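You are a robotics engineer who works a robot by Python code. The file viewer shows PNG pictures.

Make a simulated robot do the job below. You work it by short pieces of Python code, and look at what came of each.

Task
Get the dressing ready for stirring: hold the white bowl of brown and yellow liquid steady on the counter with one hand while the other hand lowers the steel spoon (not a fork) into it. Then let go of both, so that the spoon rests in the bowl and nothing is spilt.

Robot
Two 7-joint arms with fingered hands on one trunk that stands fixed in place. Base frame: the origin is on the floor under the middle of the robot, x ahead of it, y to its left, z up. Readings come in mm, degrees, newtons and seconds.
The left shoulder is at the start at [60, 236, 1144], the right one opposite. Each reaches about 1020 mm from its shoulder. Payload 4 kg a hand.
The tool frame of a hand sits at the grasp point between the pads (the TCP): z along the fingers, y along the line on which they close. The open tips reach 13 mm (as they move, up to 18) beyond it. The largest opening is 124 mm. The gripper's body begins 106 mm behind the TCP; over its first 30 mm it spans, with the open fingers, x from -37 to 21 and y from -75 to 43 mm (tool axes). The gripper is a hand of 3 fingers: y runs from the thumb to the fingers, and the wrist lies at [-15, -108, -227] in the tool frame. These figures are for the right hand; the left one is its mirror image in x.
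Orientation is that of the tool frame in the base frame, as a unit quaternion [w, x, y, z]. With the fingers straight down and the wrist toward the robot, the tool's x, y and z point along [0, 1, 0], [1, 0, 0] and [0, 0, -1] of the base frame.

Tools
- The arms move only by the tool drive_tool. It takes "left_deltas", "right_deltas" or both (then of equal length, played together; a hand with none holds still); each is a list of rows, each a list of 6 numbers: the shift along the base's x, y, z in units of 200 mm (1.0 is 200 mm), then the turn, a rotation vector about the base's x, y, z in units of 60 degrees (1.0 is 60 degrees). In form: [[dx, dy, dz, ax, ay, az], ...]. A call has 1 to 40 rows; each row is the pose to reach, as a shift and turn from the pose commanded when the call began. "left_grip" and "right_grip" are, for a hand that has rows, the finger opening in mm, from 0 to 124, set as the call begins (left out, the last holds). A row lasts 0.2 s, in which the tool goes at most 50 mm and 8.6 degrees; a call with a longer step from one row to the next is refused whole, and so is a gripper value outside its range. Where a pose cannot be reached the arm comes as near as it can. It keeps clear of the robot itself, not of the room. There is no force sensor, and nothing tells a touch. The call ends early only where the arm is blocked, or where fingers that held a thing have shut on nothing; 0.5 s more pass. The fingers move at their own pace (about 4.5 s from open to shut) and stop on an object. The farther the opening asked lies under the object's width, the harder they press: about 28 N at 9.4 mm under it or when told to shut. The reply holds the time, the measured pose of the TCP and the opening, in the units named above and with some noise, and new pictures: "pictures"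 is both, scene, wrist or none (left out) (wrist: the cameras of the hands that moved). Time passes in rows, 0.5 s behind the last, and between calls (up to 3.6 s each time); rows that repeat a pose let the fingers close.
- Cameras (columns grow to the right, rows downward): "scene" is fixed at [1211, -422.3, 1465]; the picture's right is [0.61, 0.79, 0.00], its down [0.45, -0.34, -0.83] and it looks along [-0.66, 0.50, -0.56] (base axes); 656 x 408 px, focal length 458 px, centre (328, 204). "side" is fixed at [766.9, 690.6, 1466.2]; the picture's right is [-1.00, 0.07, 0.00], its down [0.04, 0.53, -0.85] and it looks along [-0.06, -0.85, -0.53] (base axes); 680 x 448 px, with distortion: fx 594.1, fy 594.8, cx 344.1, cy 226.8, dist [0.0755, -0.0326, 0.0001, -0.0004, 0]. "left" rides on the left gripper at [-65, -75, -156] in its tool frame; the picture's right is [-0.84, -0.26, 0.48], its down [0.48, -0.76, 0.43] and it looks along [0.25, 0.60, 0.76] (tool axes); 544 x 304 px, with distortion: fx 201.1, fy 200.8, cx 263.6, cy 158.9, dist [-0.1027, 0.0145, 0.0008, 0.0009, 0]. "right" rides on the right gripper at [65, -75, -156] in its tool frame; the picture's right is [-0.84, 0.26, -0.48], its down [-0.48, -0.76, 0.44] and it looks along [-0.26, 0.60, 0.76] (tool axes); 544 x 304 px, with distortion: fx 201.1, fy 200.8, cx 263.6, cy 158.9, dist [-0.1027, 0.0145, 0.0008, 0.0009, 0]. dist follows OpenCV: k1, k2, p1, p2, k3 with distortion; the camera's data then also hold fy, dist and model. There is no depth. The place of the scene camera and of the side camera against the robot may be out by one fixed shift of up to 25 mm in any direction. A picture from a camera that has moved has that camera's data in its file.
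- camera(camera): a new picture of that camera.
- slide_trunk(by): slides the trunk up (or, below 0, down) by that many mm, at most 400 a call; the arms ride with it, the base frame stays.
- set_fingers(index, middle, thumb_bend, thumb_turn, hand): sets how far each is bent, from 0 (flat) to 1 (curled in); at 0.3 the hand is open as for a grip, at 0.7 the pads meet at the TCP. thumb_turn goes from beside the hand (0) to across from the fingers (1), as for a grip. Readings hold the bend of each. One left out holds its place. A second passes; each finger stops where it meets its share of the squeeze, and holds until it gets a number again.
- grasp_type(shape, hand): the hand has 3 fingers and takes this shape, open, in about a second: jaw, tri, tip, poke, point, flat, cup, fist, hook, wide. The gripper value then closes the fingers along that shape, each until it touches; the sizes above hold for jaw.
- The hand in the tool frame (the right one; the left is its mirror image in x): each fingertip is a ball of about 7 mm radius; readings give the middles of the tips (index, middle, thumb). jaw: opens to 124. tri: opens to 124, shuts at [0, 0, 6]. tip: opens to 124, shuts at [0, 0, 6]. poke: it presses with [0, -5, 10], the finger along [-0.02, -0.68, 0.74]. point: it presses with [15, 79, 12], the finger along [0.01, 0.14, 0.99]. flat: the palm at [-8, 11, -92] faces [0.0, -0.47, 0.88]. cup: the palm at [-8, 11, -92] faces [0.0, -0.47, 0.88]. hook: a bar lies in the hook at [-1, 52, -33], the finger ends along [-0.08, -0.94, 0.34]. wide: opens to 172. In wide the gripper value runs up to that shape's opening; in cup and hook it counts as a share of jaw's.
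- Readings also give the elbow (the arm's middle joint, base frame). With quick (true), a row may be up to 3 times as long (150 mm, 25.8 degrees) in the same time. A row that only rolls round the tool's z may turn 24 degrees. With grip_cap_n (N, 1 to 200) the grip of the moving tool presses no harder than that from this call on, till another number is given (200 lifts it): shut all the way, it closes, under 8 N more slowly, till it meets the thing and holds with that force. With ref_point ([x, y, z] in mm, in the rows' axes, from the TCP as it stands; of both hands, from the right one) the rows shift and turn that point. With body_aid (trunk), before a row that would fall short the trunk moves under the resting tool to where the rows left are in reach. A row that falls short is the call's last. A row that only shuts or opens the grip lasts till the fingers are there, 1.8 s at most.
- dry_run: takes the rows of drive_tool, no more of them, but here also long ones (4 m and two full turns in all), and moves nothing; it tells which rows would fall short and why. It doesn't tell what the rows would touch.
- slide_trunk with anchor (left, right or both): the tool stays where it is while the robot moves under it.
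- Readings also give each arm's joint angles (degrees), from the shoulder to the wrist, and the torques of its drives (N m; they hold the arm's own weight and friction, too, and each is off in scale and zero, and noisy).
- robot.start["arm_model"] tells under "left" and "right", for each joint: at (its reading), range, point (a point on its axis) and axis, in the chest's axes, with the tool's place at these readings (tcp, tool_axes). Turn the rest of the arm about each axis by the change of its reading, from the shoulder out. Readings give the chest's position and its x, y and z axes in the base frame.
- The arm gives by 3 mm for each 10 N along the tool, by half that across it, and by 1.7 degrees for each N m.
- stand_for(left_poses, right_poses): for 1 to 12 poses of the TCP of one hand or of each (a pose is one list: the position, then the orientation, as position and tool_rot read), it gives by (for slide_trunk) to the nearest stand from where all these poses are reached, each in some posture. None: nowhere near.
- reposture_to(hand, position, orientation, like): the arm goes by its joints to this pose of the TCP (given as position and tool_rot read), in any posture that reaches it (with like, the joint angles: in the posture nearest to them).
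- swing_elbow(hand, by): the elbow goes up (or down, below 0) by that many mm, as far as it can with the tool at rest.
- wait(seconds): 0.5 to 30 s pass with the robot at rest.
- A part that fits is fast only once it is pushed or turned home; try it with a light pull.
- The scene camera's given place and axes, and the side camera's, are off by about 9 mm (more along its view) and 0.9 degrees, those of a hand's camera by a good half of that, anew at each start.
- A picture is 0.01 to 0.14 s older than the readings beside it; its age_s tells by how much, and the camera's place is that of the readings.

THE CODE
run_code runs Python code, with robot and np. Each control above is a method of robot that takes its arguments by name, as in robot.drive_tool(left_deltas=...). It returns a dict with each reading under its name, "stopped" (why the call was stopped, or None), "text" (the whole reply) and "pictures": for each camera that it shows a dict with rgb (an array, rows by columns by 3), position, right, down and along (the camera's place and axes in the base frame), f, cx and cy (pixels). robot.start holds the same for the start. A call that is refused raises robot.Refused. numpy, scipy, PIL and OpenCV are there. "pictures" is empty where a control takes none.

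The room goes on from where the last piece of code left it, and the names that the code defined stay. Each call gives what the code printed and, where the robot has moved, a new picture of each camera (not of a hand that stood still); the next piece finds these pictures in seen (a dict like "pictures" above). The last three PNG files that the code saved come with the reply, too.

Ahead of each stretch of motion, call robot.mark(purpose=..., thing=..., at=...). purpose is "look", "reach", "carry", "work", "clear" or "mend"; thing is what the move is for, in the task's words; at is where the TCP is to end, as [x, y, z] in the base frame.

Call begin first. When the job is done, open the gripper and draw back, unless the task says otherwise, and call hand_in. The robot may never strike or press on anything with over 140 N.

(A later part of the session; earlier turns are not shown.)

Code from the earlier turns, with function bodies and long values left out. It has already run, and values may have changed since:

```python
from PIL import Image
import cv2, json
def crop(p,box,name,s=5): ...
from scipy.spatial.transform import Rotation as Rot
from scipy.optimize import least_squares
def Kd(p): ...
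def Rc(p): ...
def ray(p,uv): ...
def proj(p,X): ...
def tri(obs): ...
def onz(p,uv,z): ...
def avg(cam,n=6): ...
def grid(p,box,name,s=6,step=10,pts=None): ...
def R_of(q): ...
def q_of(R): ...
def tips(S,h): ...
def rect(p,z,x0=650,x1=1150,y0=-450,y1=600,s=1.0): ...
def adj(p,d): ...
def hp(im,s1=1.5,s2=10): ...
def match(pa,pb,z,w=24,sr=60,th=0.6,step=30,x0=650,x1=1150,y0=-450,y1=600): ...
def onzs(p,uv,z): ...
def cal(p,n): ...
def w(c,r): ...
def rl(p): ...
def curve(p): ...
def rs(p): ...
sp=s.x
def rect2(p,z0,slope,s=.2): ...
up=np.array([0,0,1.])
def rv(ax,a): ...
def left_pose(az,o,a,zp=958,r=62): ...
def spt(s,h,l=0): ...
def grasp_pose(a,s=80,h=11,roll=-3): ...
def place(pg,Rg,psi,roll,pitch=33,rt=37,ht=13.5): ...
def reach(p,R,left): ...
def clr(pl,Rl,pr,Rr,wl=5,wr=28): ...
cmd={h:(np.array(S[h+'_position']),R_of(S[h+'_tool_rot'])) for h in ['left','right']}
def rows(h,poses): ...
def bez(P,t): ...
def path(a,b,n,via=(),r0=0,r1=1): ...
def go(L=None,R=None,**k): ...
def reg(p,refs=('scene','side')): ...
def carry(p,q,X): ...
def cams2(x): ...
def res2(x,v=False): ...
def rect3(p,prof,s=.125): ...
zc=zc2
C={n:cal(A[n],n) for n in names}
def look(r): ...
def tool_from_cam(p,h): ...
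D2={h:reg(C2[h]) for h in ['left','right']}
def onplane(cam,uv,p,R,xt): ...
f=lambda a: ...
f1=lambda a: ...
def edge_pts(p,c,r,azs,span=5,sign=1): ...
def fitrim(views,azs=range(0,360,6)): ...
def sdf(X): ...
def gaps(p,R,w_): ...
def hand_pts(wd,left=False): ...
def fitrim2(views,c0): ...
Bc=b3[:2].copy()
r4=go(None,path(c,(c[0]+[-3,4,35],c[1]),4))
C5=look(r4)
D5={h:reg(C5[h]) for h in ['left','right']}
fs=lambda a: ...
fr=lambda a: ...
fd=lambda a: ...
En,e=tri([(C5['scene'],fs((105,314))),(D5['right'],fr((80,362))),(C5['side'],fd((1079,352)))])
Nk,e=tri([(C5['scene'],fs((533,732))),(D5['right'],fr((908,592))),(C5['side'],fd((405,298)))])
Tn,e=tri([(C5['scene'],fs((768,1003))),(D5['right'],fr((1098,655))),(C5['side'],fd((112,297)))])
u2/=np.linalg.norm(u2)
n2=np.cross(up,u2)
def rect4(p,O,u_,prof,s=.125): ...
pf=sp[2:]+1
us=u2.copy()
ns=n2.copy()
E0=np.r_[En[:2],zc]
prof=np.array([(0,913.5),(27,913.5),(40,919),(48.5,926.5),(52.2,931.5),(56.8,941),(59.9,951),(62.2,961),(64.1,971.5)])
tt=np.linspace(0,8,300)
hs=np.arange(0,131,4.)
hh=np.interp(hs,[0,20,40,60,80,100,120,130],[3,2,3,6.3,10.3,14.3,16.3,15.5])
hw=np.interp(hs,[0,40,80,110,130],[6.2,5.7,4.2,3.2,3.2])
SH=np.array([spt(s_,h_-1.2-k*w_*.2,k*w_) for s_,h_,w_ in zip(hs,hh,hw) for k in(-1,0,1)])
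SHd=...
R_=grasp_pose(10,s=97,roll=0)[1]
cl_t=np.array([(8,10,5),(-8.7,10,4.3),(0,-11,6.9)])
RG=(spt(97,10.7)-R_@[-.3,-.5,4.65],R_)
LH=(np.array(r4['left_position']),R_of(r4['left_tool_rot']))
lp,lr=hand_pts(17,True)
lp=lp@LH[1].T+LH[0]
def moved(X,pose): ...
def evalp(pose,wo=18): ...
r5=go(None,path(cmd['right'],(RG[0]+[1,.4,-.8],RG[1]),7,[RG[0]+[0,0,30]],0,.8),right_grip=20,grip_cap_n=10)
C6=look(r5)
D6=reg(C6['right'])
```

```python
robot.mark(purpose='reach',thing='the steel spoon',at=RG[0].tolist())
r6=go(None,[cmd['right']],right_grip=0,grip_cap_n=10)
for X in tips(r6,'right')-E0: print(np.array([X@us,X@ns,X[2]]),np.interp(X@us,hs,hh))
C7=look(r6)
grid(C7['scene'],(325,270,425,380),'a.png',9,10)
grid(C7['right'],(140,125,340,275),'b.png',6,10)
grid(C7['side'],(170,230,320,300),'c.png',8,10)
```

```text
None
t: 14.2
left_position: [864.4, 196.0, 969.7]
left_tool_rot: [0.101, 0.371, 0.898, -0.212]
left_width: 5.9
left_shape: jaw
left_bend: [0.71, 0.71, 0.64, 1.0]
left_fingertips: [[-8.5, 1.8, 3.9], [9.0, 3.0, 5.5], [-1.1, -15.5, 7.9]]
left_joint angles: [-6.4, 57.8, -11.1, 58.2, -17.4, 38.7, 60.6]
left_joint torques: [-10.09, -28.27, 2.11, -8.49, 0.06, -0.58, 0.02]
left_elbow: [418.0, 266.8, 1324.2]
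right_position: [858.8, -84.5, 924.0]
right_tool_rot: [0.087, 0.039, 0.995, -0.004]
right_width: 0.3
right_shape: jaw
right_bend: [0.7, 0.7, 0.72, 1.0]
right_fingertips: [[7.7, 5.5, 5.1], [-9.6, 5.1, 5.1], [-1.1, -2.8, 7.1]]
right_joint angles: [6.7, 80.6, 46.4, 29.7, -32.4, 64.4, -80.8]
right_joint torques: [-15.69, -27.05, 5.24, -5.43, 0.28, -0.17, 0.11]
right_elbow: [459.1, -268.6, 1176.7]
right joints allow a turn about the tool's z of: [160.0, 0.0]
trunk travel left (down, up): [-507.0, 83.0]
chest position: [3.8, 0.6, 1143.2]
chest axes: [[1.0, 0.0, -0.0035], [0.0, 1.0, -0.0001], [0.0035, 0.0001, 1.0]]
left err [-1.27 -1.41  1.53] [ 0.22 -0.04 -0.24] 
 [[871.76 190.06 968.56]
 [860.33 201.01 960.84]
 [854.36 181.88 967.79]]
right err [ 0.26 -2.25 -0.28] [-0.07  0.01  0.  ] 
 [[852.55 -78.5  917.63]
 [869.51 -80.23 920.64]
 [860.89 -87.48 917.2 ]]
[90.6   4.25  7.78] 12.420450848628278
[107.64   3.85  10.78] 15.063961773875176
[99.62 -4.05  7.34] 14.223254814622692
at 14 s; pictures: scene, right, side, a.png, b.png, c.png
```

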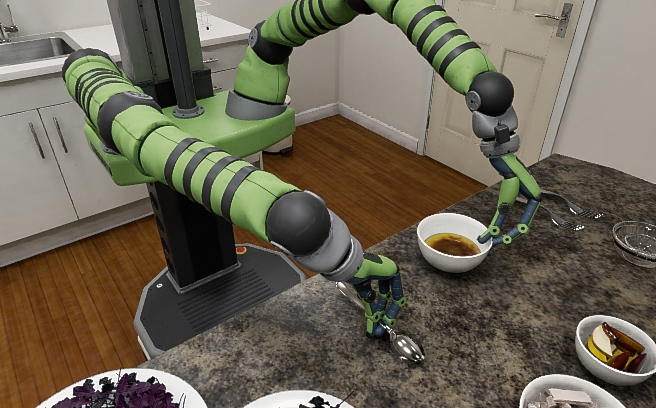

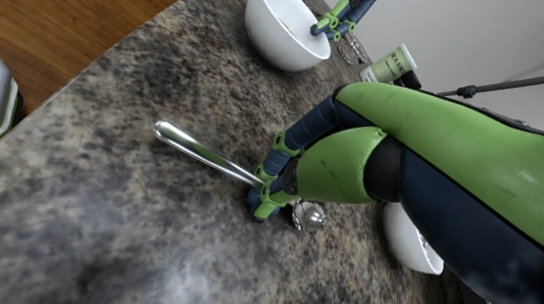

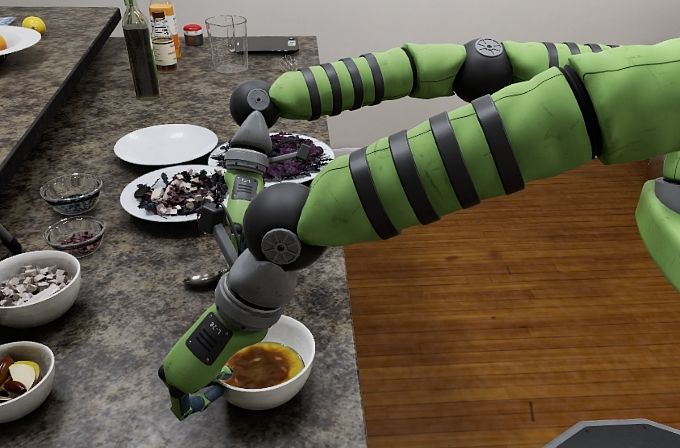

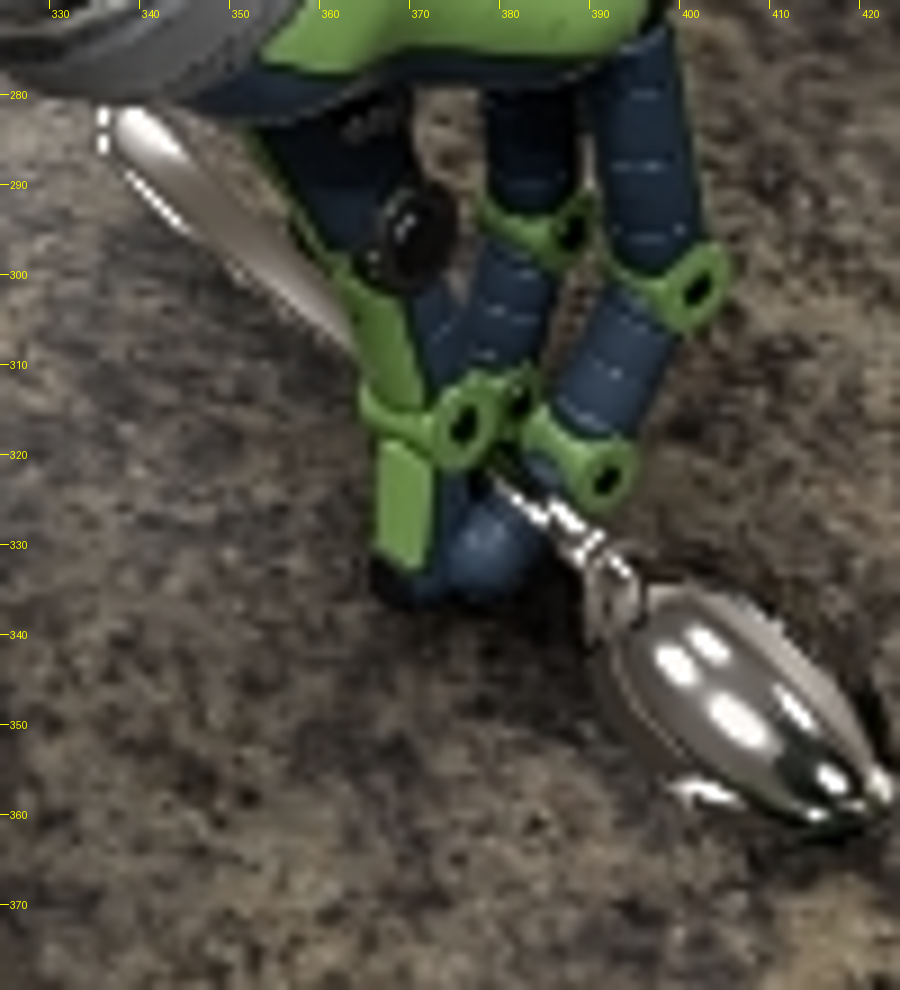

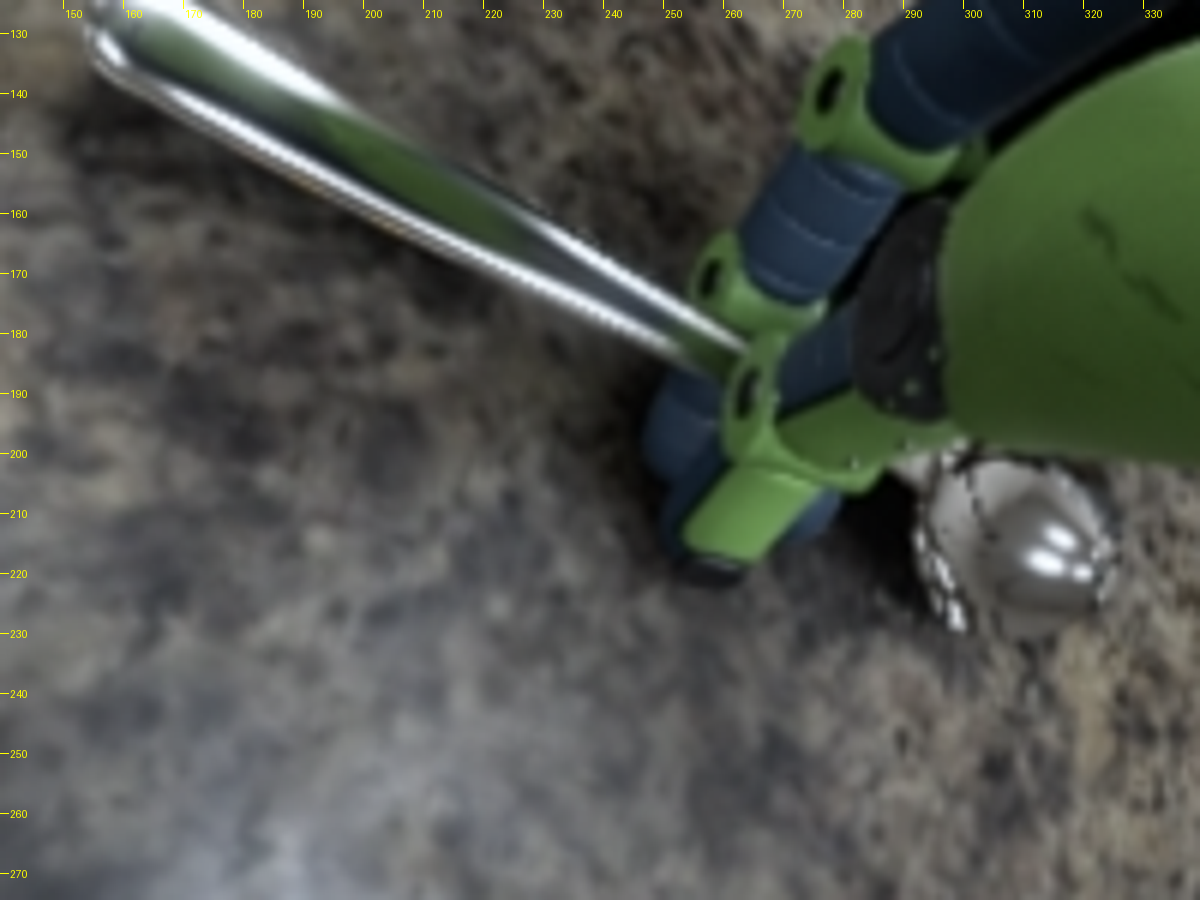

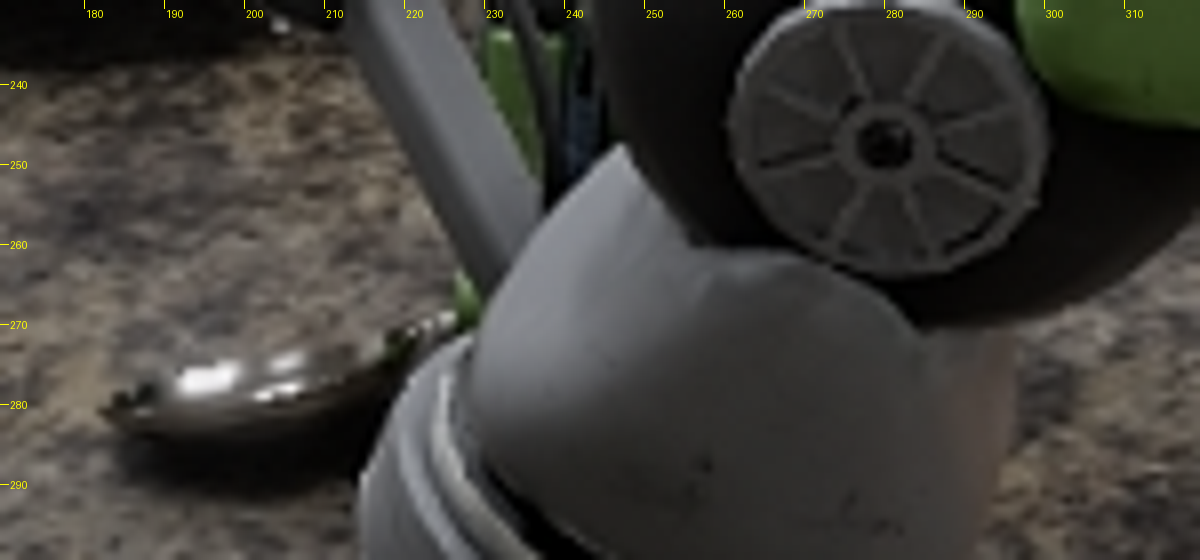

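```python
D7=reg(C7['right'])
grid(C7['right'],(140,110,290,230),'b.png',7,10)
grid(C7['left'],(484,220,544,304),'a.png',8,10)
fs=lambda a:np.array(a)/9+[324.5,269.5]; fr=lambda a:np.array(a)/6+[139.5,124.5]
pR,RR=np.array(r6['right_position']),R_of(r6['right_tool_rot'])
E7,e=tri([(C7['scene'],fs((103,112))),(D7,(154.5,125.5))]);print(E7,e,RR.T@(E7-pR))
N7,e=tri([(C7['scene'],fs((603,562))),(D7,fr((940,470))),(C7['side'],fd((410,330)))]);print(N7,e,RR.T@(N7-pR))
T7,e=tri([(C7['scene'],fs((878,815))),(D7,fr((1108,580))),(C7['side'],fd((100,412)))]);print(T7,e,RR.T@(T7-pR))
print(np.linalg.norm(T7-E7),np.linalg.norm(N7-E7))
src=np.array([En,Nk,Tn]);dst=np.array([E7,N7,T7])
Q,rs_=Rot.align_vectors(dst-dst.mean(0),src-src.mean(0));print(np.degrees(Q.as_rotvec()),rs_)
for s_ in [70,80,90,100,110,120]:
    X=Q.apply(spt(s_,np.interp(s_,hs,hh)-1)-src.mean(0))+dst.mean(0);print(s_,RR.T@(X-pR),proj(D7,X))
for k,a,xt in [('tMCP',(412,237),-12),('tIP',(465,425),-9),('mPIP',(698,288),-18),('mDIP',(606,478),-17),('iPIP',(570,229),3),('iDIP',(520,400),2)]: print('R',k,onplane(C7['scene'],fs(a),pR,RR,xt))
for k,a,xt in [('tIP',(750,392),8),('iDIP',(712,277),18),('iPIP',(829,91),21)]: print('Rcam',k,onplane(C7['right'],fr(a),pR,RR,xt))
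```

```text
106 0.08956875120196628 cam shift [0.14 0.34 0.2 ] [ 0.05 -0.06  0.03]
[759.91 -75.42 939.83] [0.7, 0.7] [ 95.04   1.28 -32.82]
[888.96 -68.3  931.04] [0.6, 0.4, 0.4] [-29.59  18.5   -1.96]
[947.23 -62.44 919.15] [1.0, 0.8, 0.8] [-84.28  28.93  19.75]
188.8980885059266 129.5415369565592
[28.87  8.79  7.83] 0.8509214847923906
70 [ 28.68  11.89 -13.75] [[243.31 174.35]]
80 [ 18.64  12.75 -12.21] [[253.89 180.15]]
90 [  8.59  13.6  -10.67] [[263.91 185.64]]
100 [-1.45 14.45 -9.13] [[273.41 190.83]]
110 [-11.13  15.76  -6.77] [[281.65 195.37]]
120 [-20.81  17.06  -4.42] [[289.39 199.61]]
R tMCP [-12.    -4.33 -69.63]
R tIP [ -9.     5.94 -24.17]
R mPIP [-18.    49.62 -36.62]
R mDIP [-17.    28.98  -5.98]
R iPIP [  3.    39.11 -41.79]
R iDIP [  2.    25.74 -12.36]
Rcam tIP [  8.     9.3  -11.92]
Rcam iDIP [ 18.    22.75 -11.4 ]
Rcam iPIP [ 21.    35.77 -40.49]
at 14 s; pictures: b.png, a.png
```

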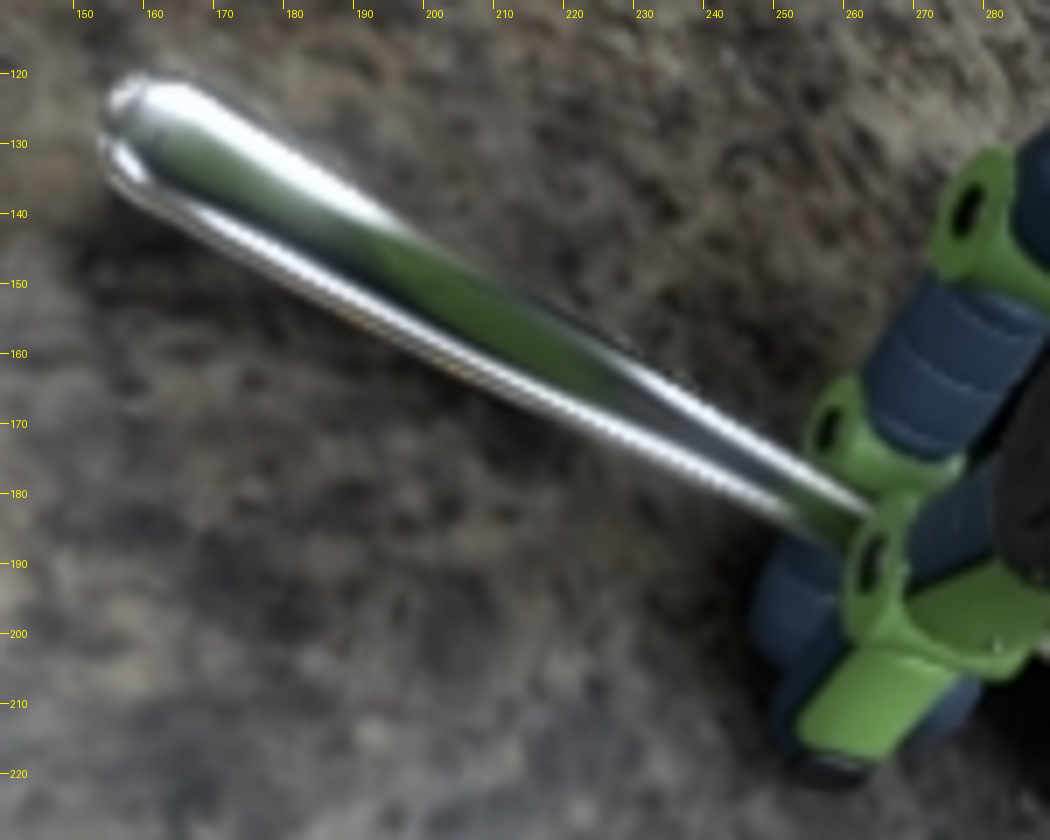

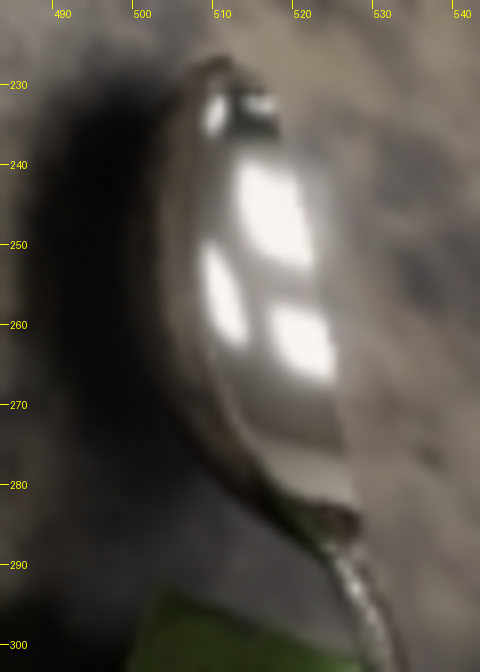

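```python
robot.mark(purpose='carry',thing='the steel spoon',at=[775,155,965])
c=cmd['right']
r7=go(None,path(c,(c[0]+[-10,2,32],rv(ns,-3)@c[1]),6,[c[0]+[0,0,18]]))
C8=look(r7)
grid(C8['scene'],(315,250,435,370),'a.png',8,10)
grid(C8['right'],(140,105,340,255),'b.png',6,10)
grid(C8['side'],(170,230,320,300),'c.png',8,10)
```

```text
None
t: 16.8
left_position: [864.4, 195.8, 969.7]
left_tool_rot: [0.101, 0.371, 0.898, -0.212]
left_width: 5.9
left_shape: jaw
left_bend: [0.71, 0.71, 0.64, 1.0]
left_fingertips: [[-8.5, 1.8, 3.9], [9.0, 3.0, 5.5], [-1.1, -15.5, 7.9]]
left_joint angles: [-6.4, 57.8, -11.1, 58.2, -17.4, 38.7, 60.7]
left_joint torques: [-9.82, -28.44, 2.02, -8.33, 0.08, -0.63, 0.0]
left_elbow: [418.0, 266.8, 1324.2]
right_position: [848.6, -80.7, 955.4]
right_tool_rot: [0.11, 0.038, 0.993, -0.007]
right_width: 0.3
right_shape: jaw
right_bend: [0.7, 0.7, 0.71, 1.0]
right_fingertips: [[7.7, 5.5, 5.1], [-9.6, 5.1, 5.1], [0.2, -4.3, 7.7]]
right_joint angles: [10.2, 73.3, 45.8, 43.9, -32.9, 57.5, -76.5]
right_joint torques: [-16.01, -27.48, 8.33, -5.73, 0.24, -0.4, 0.07]
right_elbow: [448.0, -306.7, 1214.9]
right joints allow a turn about the tool's z of: [170.0, -10.0]
trunk travel left (down, up): [-507.0, 83.0]
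chest position: [3.9, 0.5, 1143.1]
chest axes: [[1.0, 0.0, -0.0036], [0.0, 1.0, -0.0001], [0.0036, 0.0001, 1.0]]
left err [-1.27 -1.61  1.53] [ 0.22 -0.04 -0.24] 
 [[871.76 189.86 968.56]
 [860.33 200.81 960.84]
 [854.36 181.68 967.79]]
right err [ 0.06 -0.45 -0.88] [-0.29  0.37  0.08] 
 [[842.64 -74.76 948.71]
 [859.44 -76.44 952.5 ]
 [849.75 -85.14 947.87]]
at 17 s; pictures: scene, right, side, a.png, b.png, c.png
```

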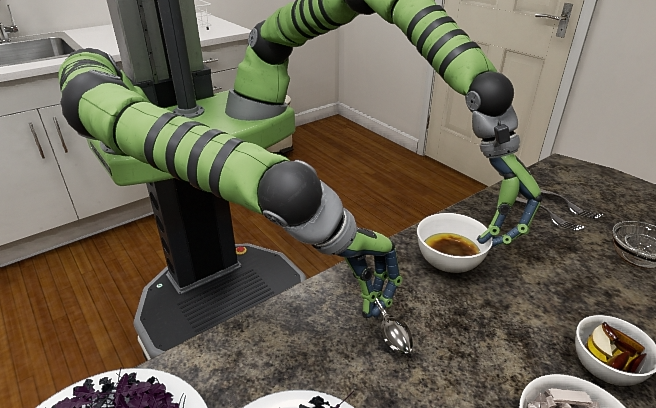

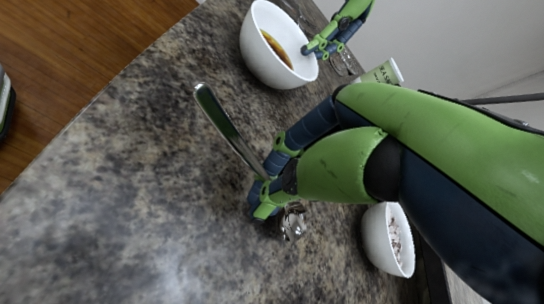

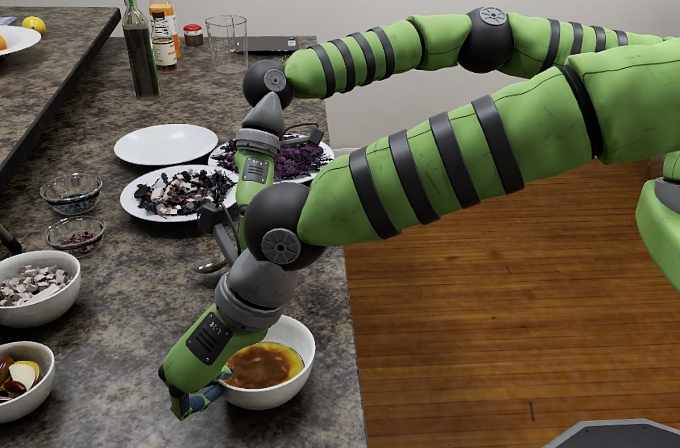

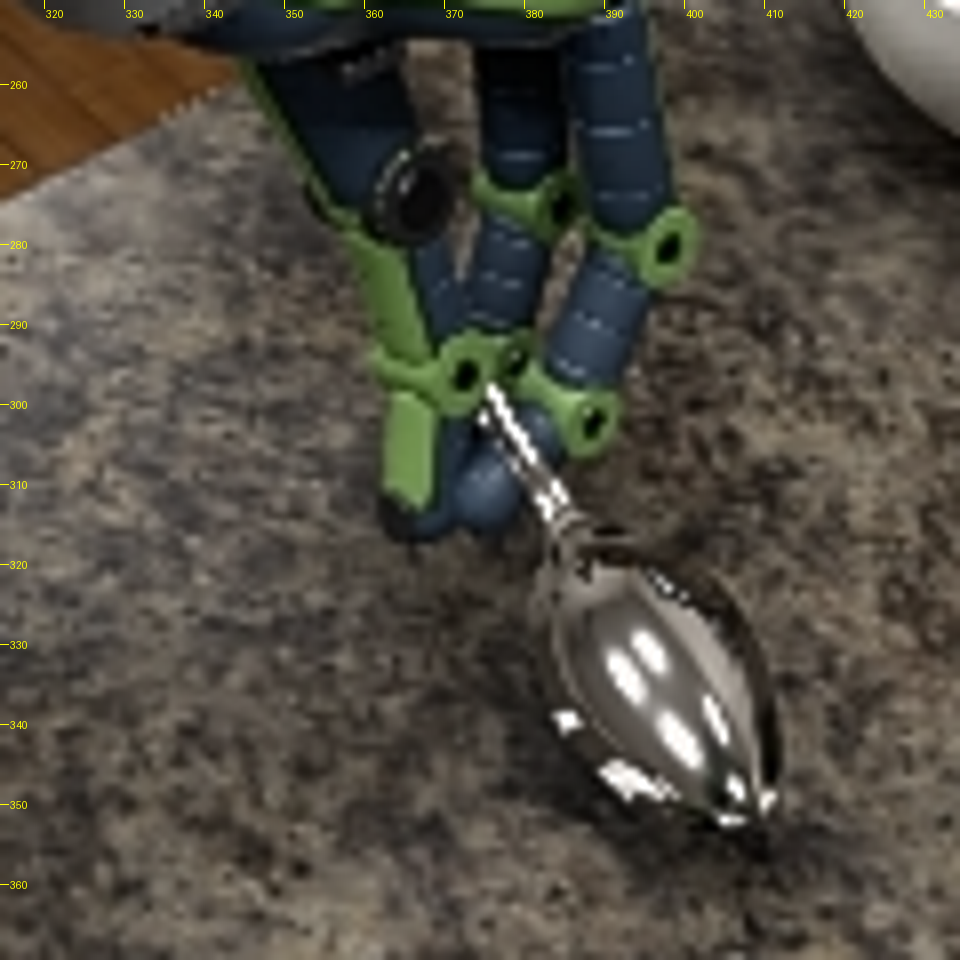

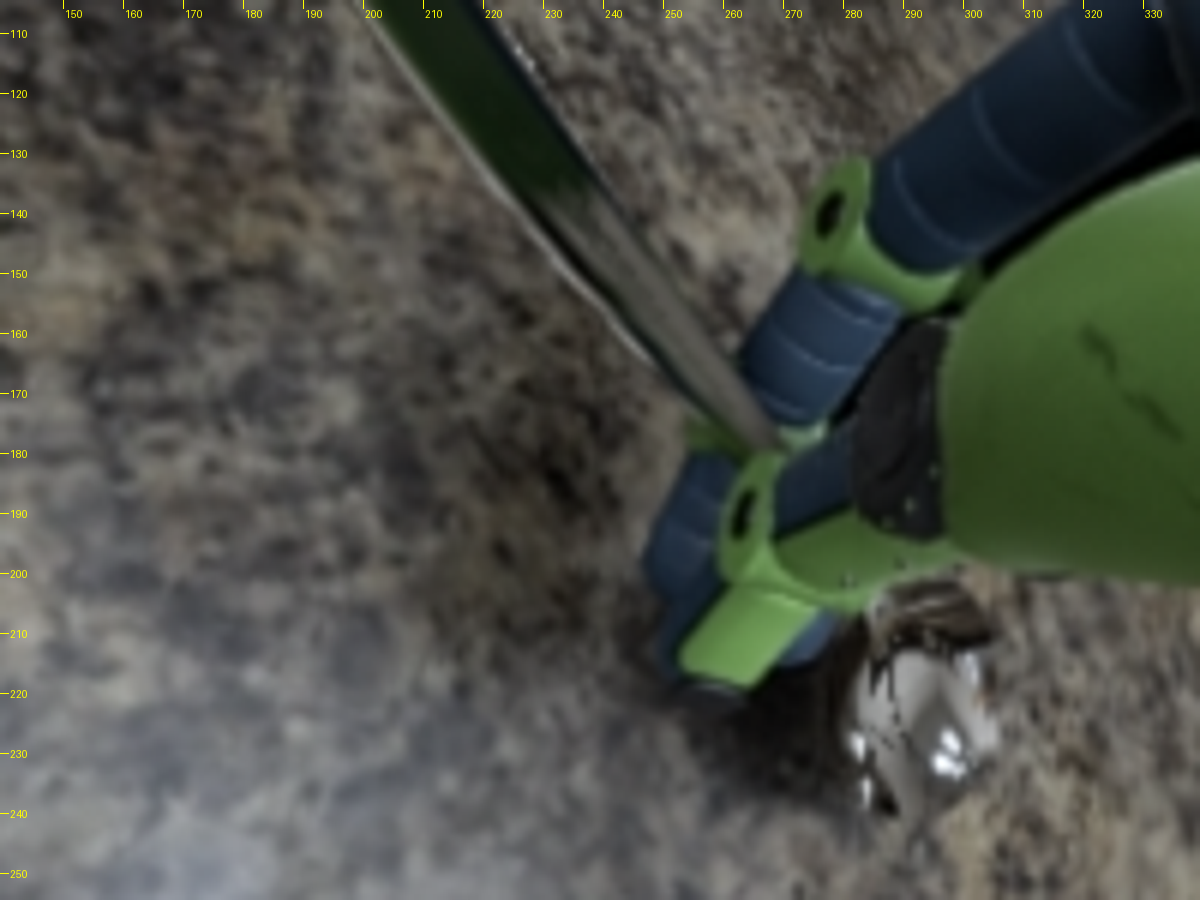

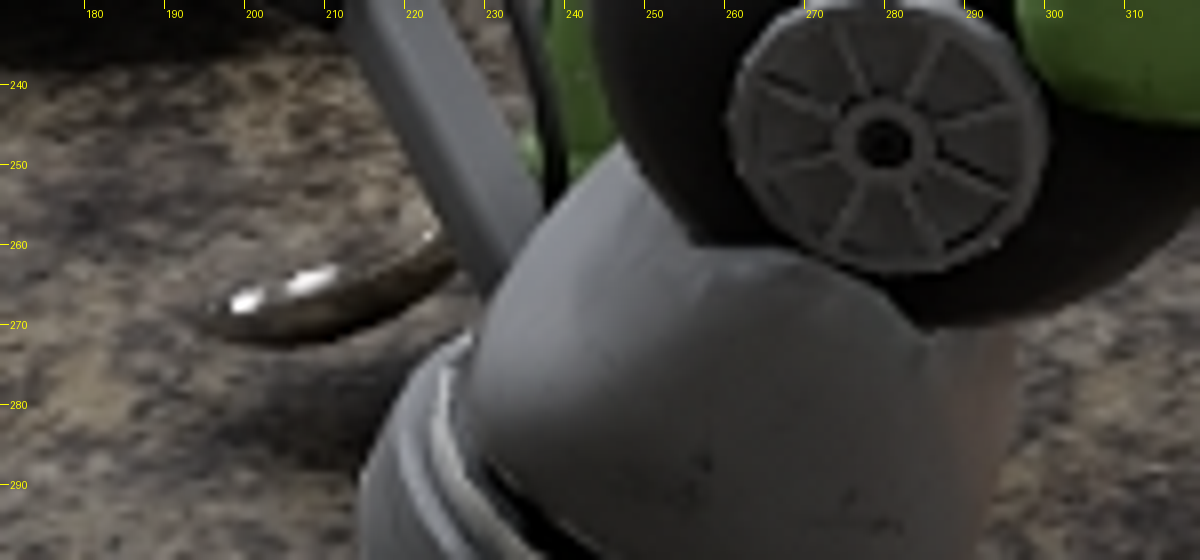

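```python
D8=reg(C8['right']);D8l=reg(C8['left'])
fs=lambda a:np.array(a)/8+[314.5,249.5]; fr=lambda a:np.array(a)/6+[139.5,104.5]
pR,RR=np.array(r7['right_position']),R_of(r7['right_tool_rot'])
N8,e=tri([(C8['scene'],fs((570,535))),(C8['side'],fd((452,240)))]);print(N8,e,RR.T@(N8-pR))
T8,e=tri([(C8['scene'],fs((757,828))),(C8['side'],fd((190,318)))]);print(T8,e,RR.T@(T8-pR))
hl=np.array([spt(s_,np.interp(s_,hs,hh)) for s_ in np.arange(0,131,1.)])
def fitspoon(pts,lines,x0):
    c0=spt(100,14)
    def tr(x,X): return Rot.from_rotvec(x[3:]).apply(X-c0)+x[:3]
    def rr(x):
        r=[]
        for X,cam,uv in pts:
            o,v=ray(cam,uv);r+=list(np.cross(tr(x,X)-o,v))
        H=tr(x,hl)
        for cam,uv in lines:
            o,v=ray(cam,uv);i=min(np.argmin(np.linalg.norm(np.cross(H-o,v),axis=1)),len(H)-2);m=np.cross(H[i+1]-H[i],v);r.append((H[i]-o)@m/np.linalg.norm(m))
        return np.array(r)
    s=least_squares(rr,x0);print(s.x[:3],Rot.from_rotvec(s.x[3:]).as_euler('ZYX',degrees=True),s.fun.round(1));return s.x,(lambda X:tr(s.x,X))
x8,tr8=fitspoon([(Nk,C8['scene'],fs((570,535))),(Nk,C8['side'],fd((452,240))),(Tn,C8['scene'],fs((757,828))),(Tn,C8['side'],fd((190,318))),(En,D8,(199,82.5))],
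 [(D8,fr((435,0))),(D8,fr((570,200))),(D8,fr((680,350))),(D8,fr((755,445))),(C8['scene'],fs((490,410)))],[850,-70,965,.5,.4,0])
for s_ in [0,40,70,80,90,100,110,120]: print(s_,RR.T@(tr8(hl[s_])-pR))
print('lowest',tr8(SHd)[:,2].min()-zc)
pts=np.vstack([tr8(hl[::10]),tr8(SHd[-16:])])
grid(C8['right'],(180,70,340,255),'b.png',6,10,proj(D8,pts))
grid(C8['scene'],(345,270,435,370),'a.png',9,10,proj(C8['scene'],pts))
grid(C8['left'],(484,220,544,304),'c.png',8,10,proj(D8l,pts))
```

```text
93 0.10429199327258232 cam shift [1.19 1.66 0.71] [ 0.12 -0.06 -0.05]
159 0.07042712065243961 cam shift [ 1.22  0.81 -0.65] [-0.11  0.08 -0.04]
[876.93 -68.66 952.47] [2.6, 2.6] [-26.03  14.2    8.76]
[931.68 -75.18 930.66] [0.1, 0.1] [-75.    12.04  42.13]
[849.14 -64.99 961.67] [-3.47 16.55 47.8 ] [ 0.2  2.2  1.4  1.6 -1.   1.8  0.1 -0.3 -0.2 -0.3 -0.2  0.2  1.  -0.2 -0.2  0.2  0.7  0.4 -0.5  1.1]
0 [ 87.25  27.34 -53.73]
40 [ 53.54  25.93 -32.23]
70 [ 26.47  20.95 -19.17]
80 [ 17.37  19.11 -14.96]
90 [  8.27  17.28 -10.74]
100 [-0.84 15.45 -6.53]
110 [-9.6  14.35 -1.73]
120 [-18.36  13.26   3.06]
lowest 16.79718745515777
at 17 s; pictures: b.png, a.png, c.png
```

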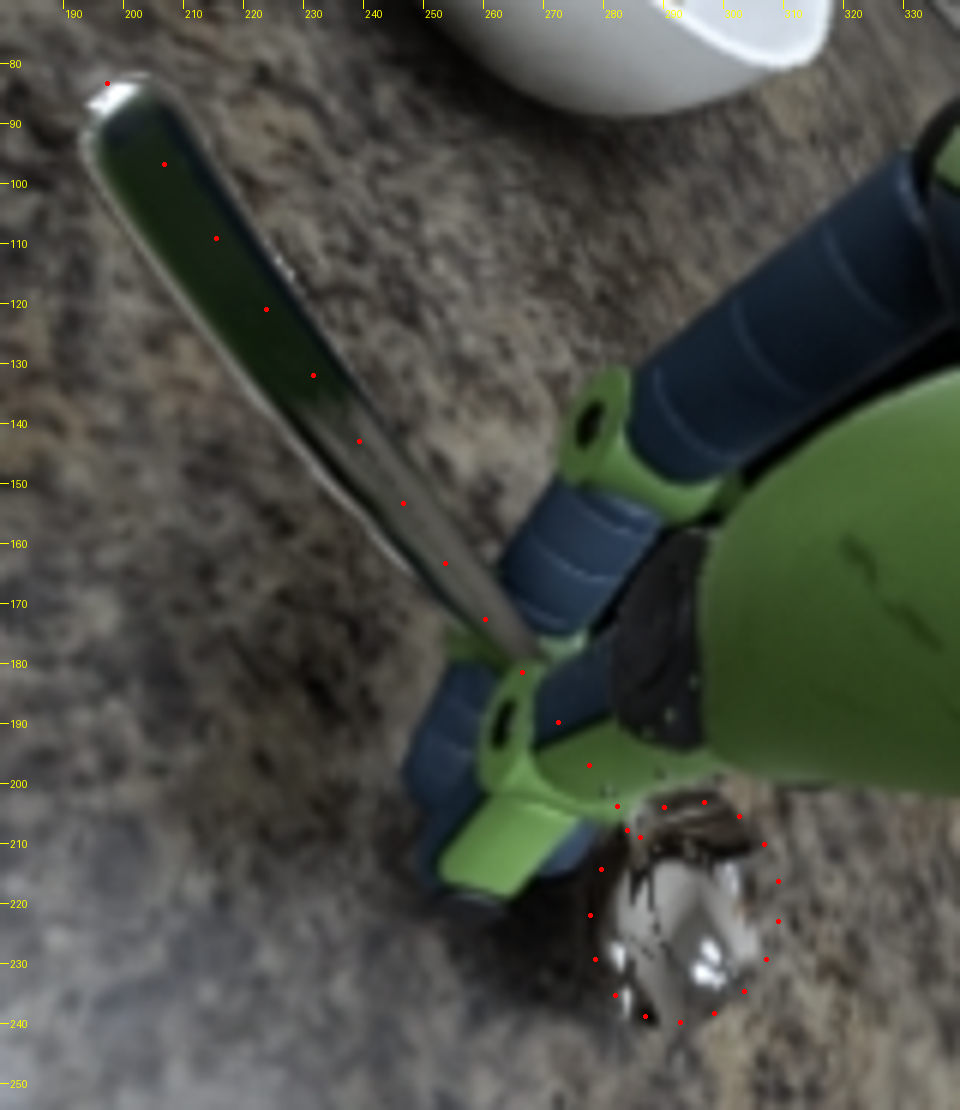

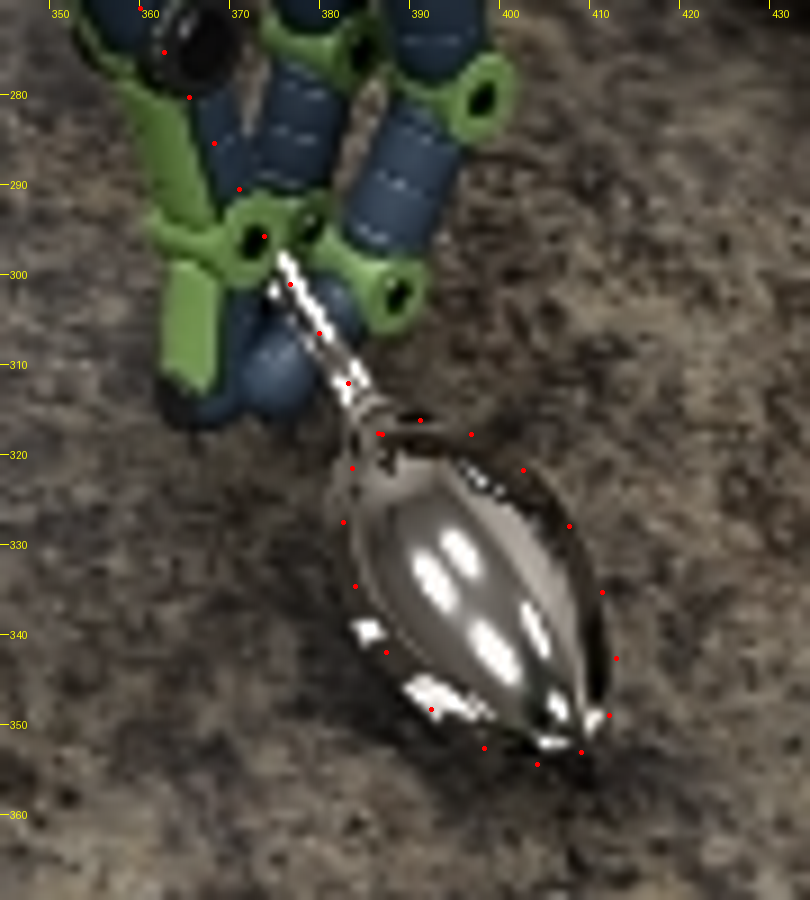

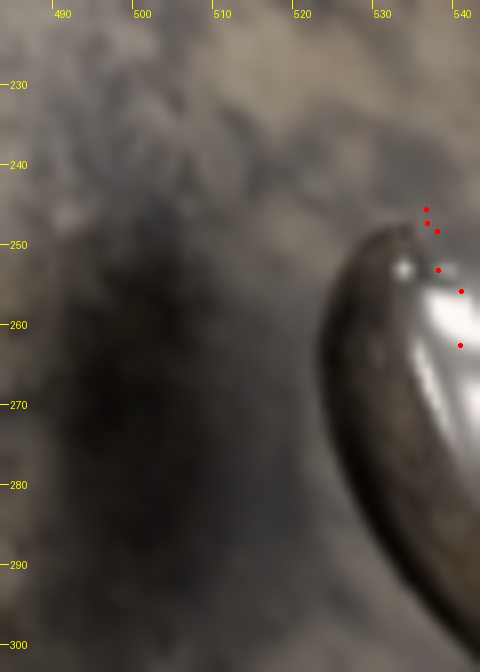

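```python
c=cmd['right']
r8=go(None,path(c,(c[0]+[-14,18,10],c[1]),5),right_grip=0,grip_cap_n=20)
C9=look(r8)
grid(C9['scene'],(335,240,455,360),'a.png',8,10)
grid(C9['right'],(140,70,340,255),'b.png',6,10,proj(D8,pts))
grid(C9['side'],(170,230,320,300),'c.png',8,10)
```

```text
None
t: 18.3
left_position: [864.4, 195.9, 969.7]
left_tool_rot: [0.101, 0.371, 0.898, -0.212]
left_width: 5.9
left_shape: jaw
left_bend: [0.71, 0.71, 0.64, 1.0]
left_fingertips: [[-8.5, 1.8, 3.9], [9.0, 3.0, 5.5], [-1.1, -15.5, 7.9]]
left_joint angles: [-6.4, 57.8, -11.1, 58.2, -17.4, 38.7, 60.7]
left_joint torques: [-10.22, -28.19, 2.07, -8.16, 0.05, -0.68, 0.02]
left_elbow: [416.0, 266.4, 1323.7]
right_position: [834.1, -63.2, 966.0]
right_tool_rot: [0.111, 0.038, 0.993, -0.008]
right_width: 0.3
right_shape: jaw
right_bend: [0.71, 0.7, 0.72, 1.0]
right_fingertips: [[7.9, 4.4, 5.8], [-9.6, 5.1, 5.1], [-1.2, -2.1, 7.0]]
right_joint angles: [10.3, 70.8, 45.2, 49.6, -33.1, 54.7, -73.3]
right_joint torques: [-16.26, -27.54, 8.43, -6.61, 0.35, -0.32, 0.14]
right_elbow: [443.1, -308.4, 1228.8]
right joints allow a turn about the tool's z of: [180.0, -20.0]
trunk travel left (down, up): [-507.0, 83.0]
chest position: [3.8, 0.5, 1143.1]
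chest axes: [[1.0, 0.0, -0.0035], [0.0, 1.0, -0.0001], [0.0035, 0.0001, 1.0]]
left err [-1.27 -1.51  1.53] [ 0.22 -0.04 -0.24] 
 [[871.76 189.96 968.56]
 [860.33 200.91 960.84]
 [854.36 181.78 967.79]]
right err [-0.44 -0.95 -0.28] [-0.41  0.26  0.07] 
 [[828.03 -58.37 958.56]
 [844.95 -58.95 963.11]
 [836.64 -65.55 959.45]]
at 18 s; pictures: scene, right, side, a.png, b.png, c.png
```

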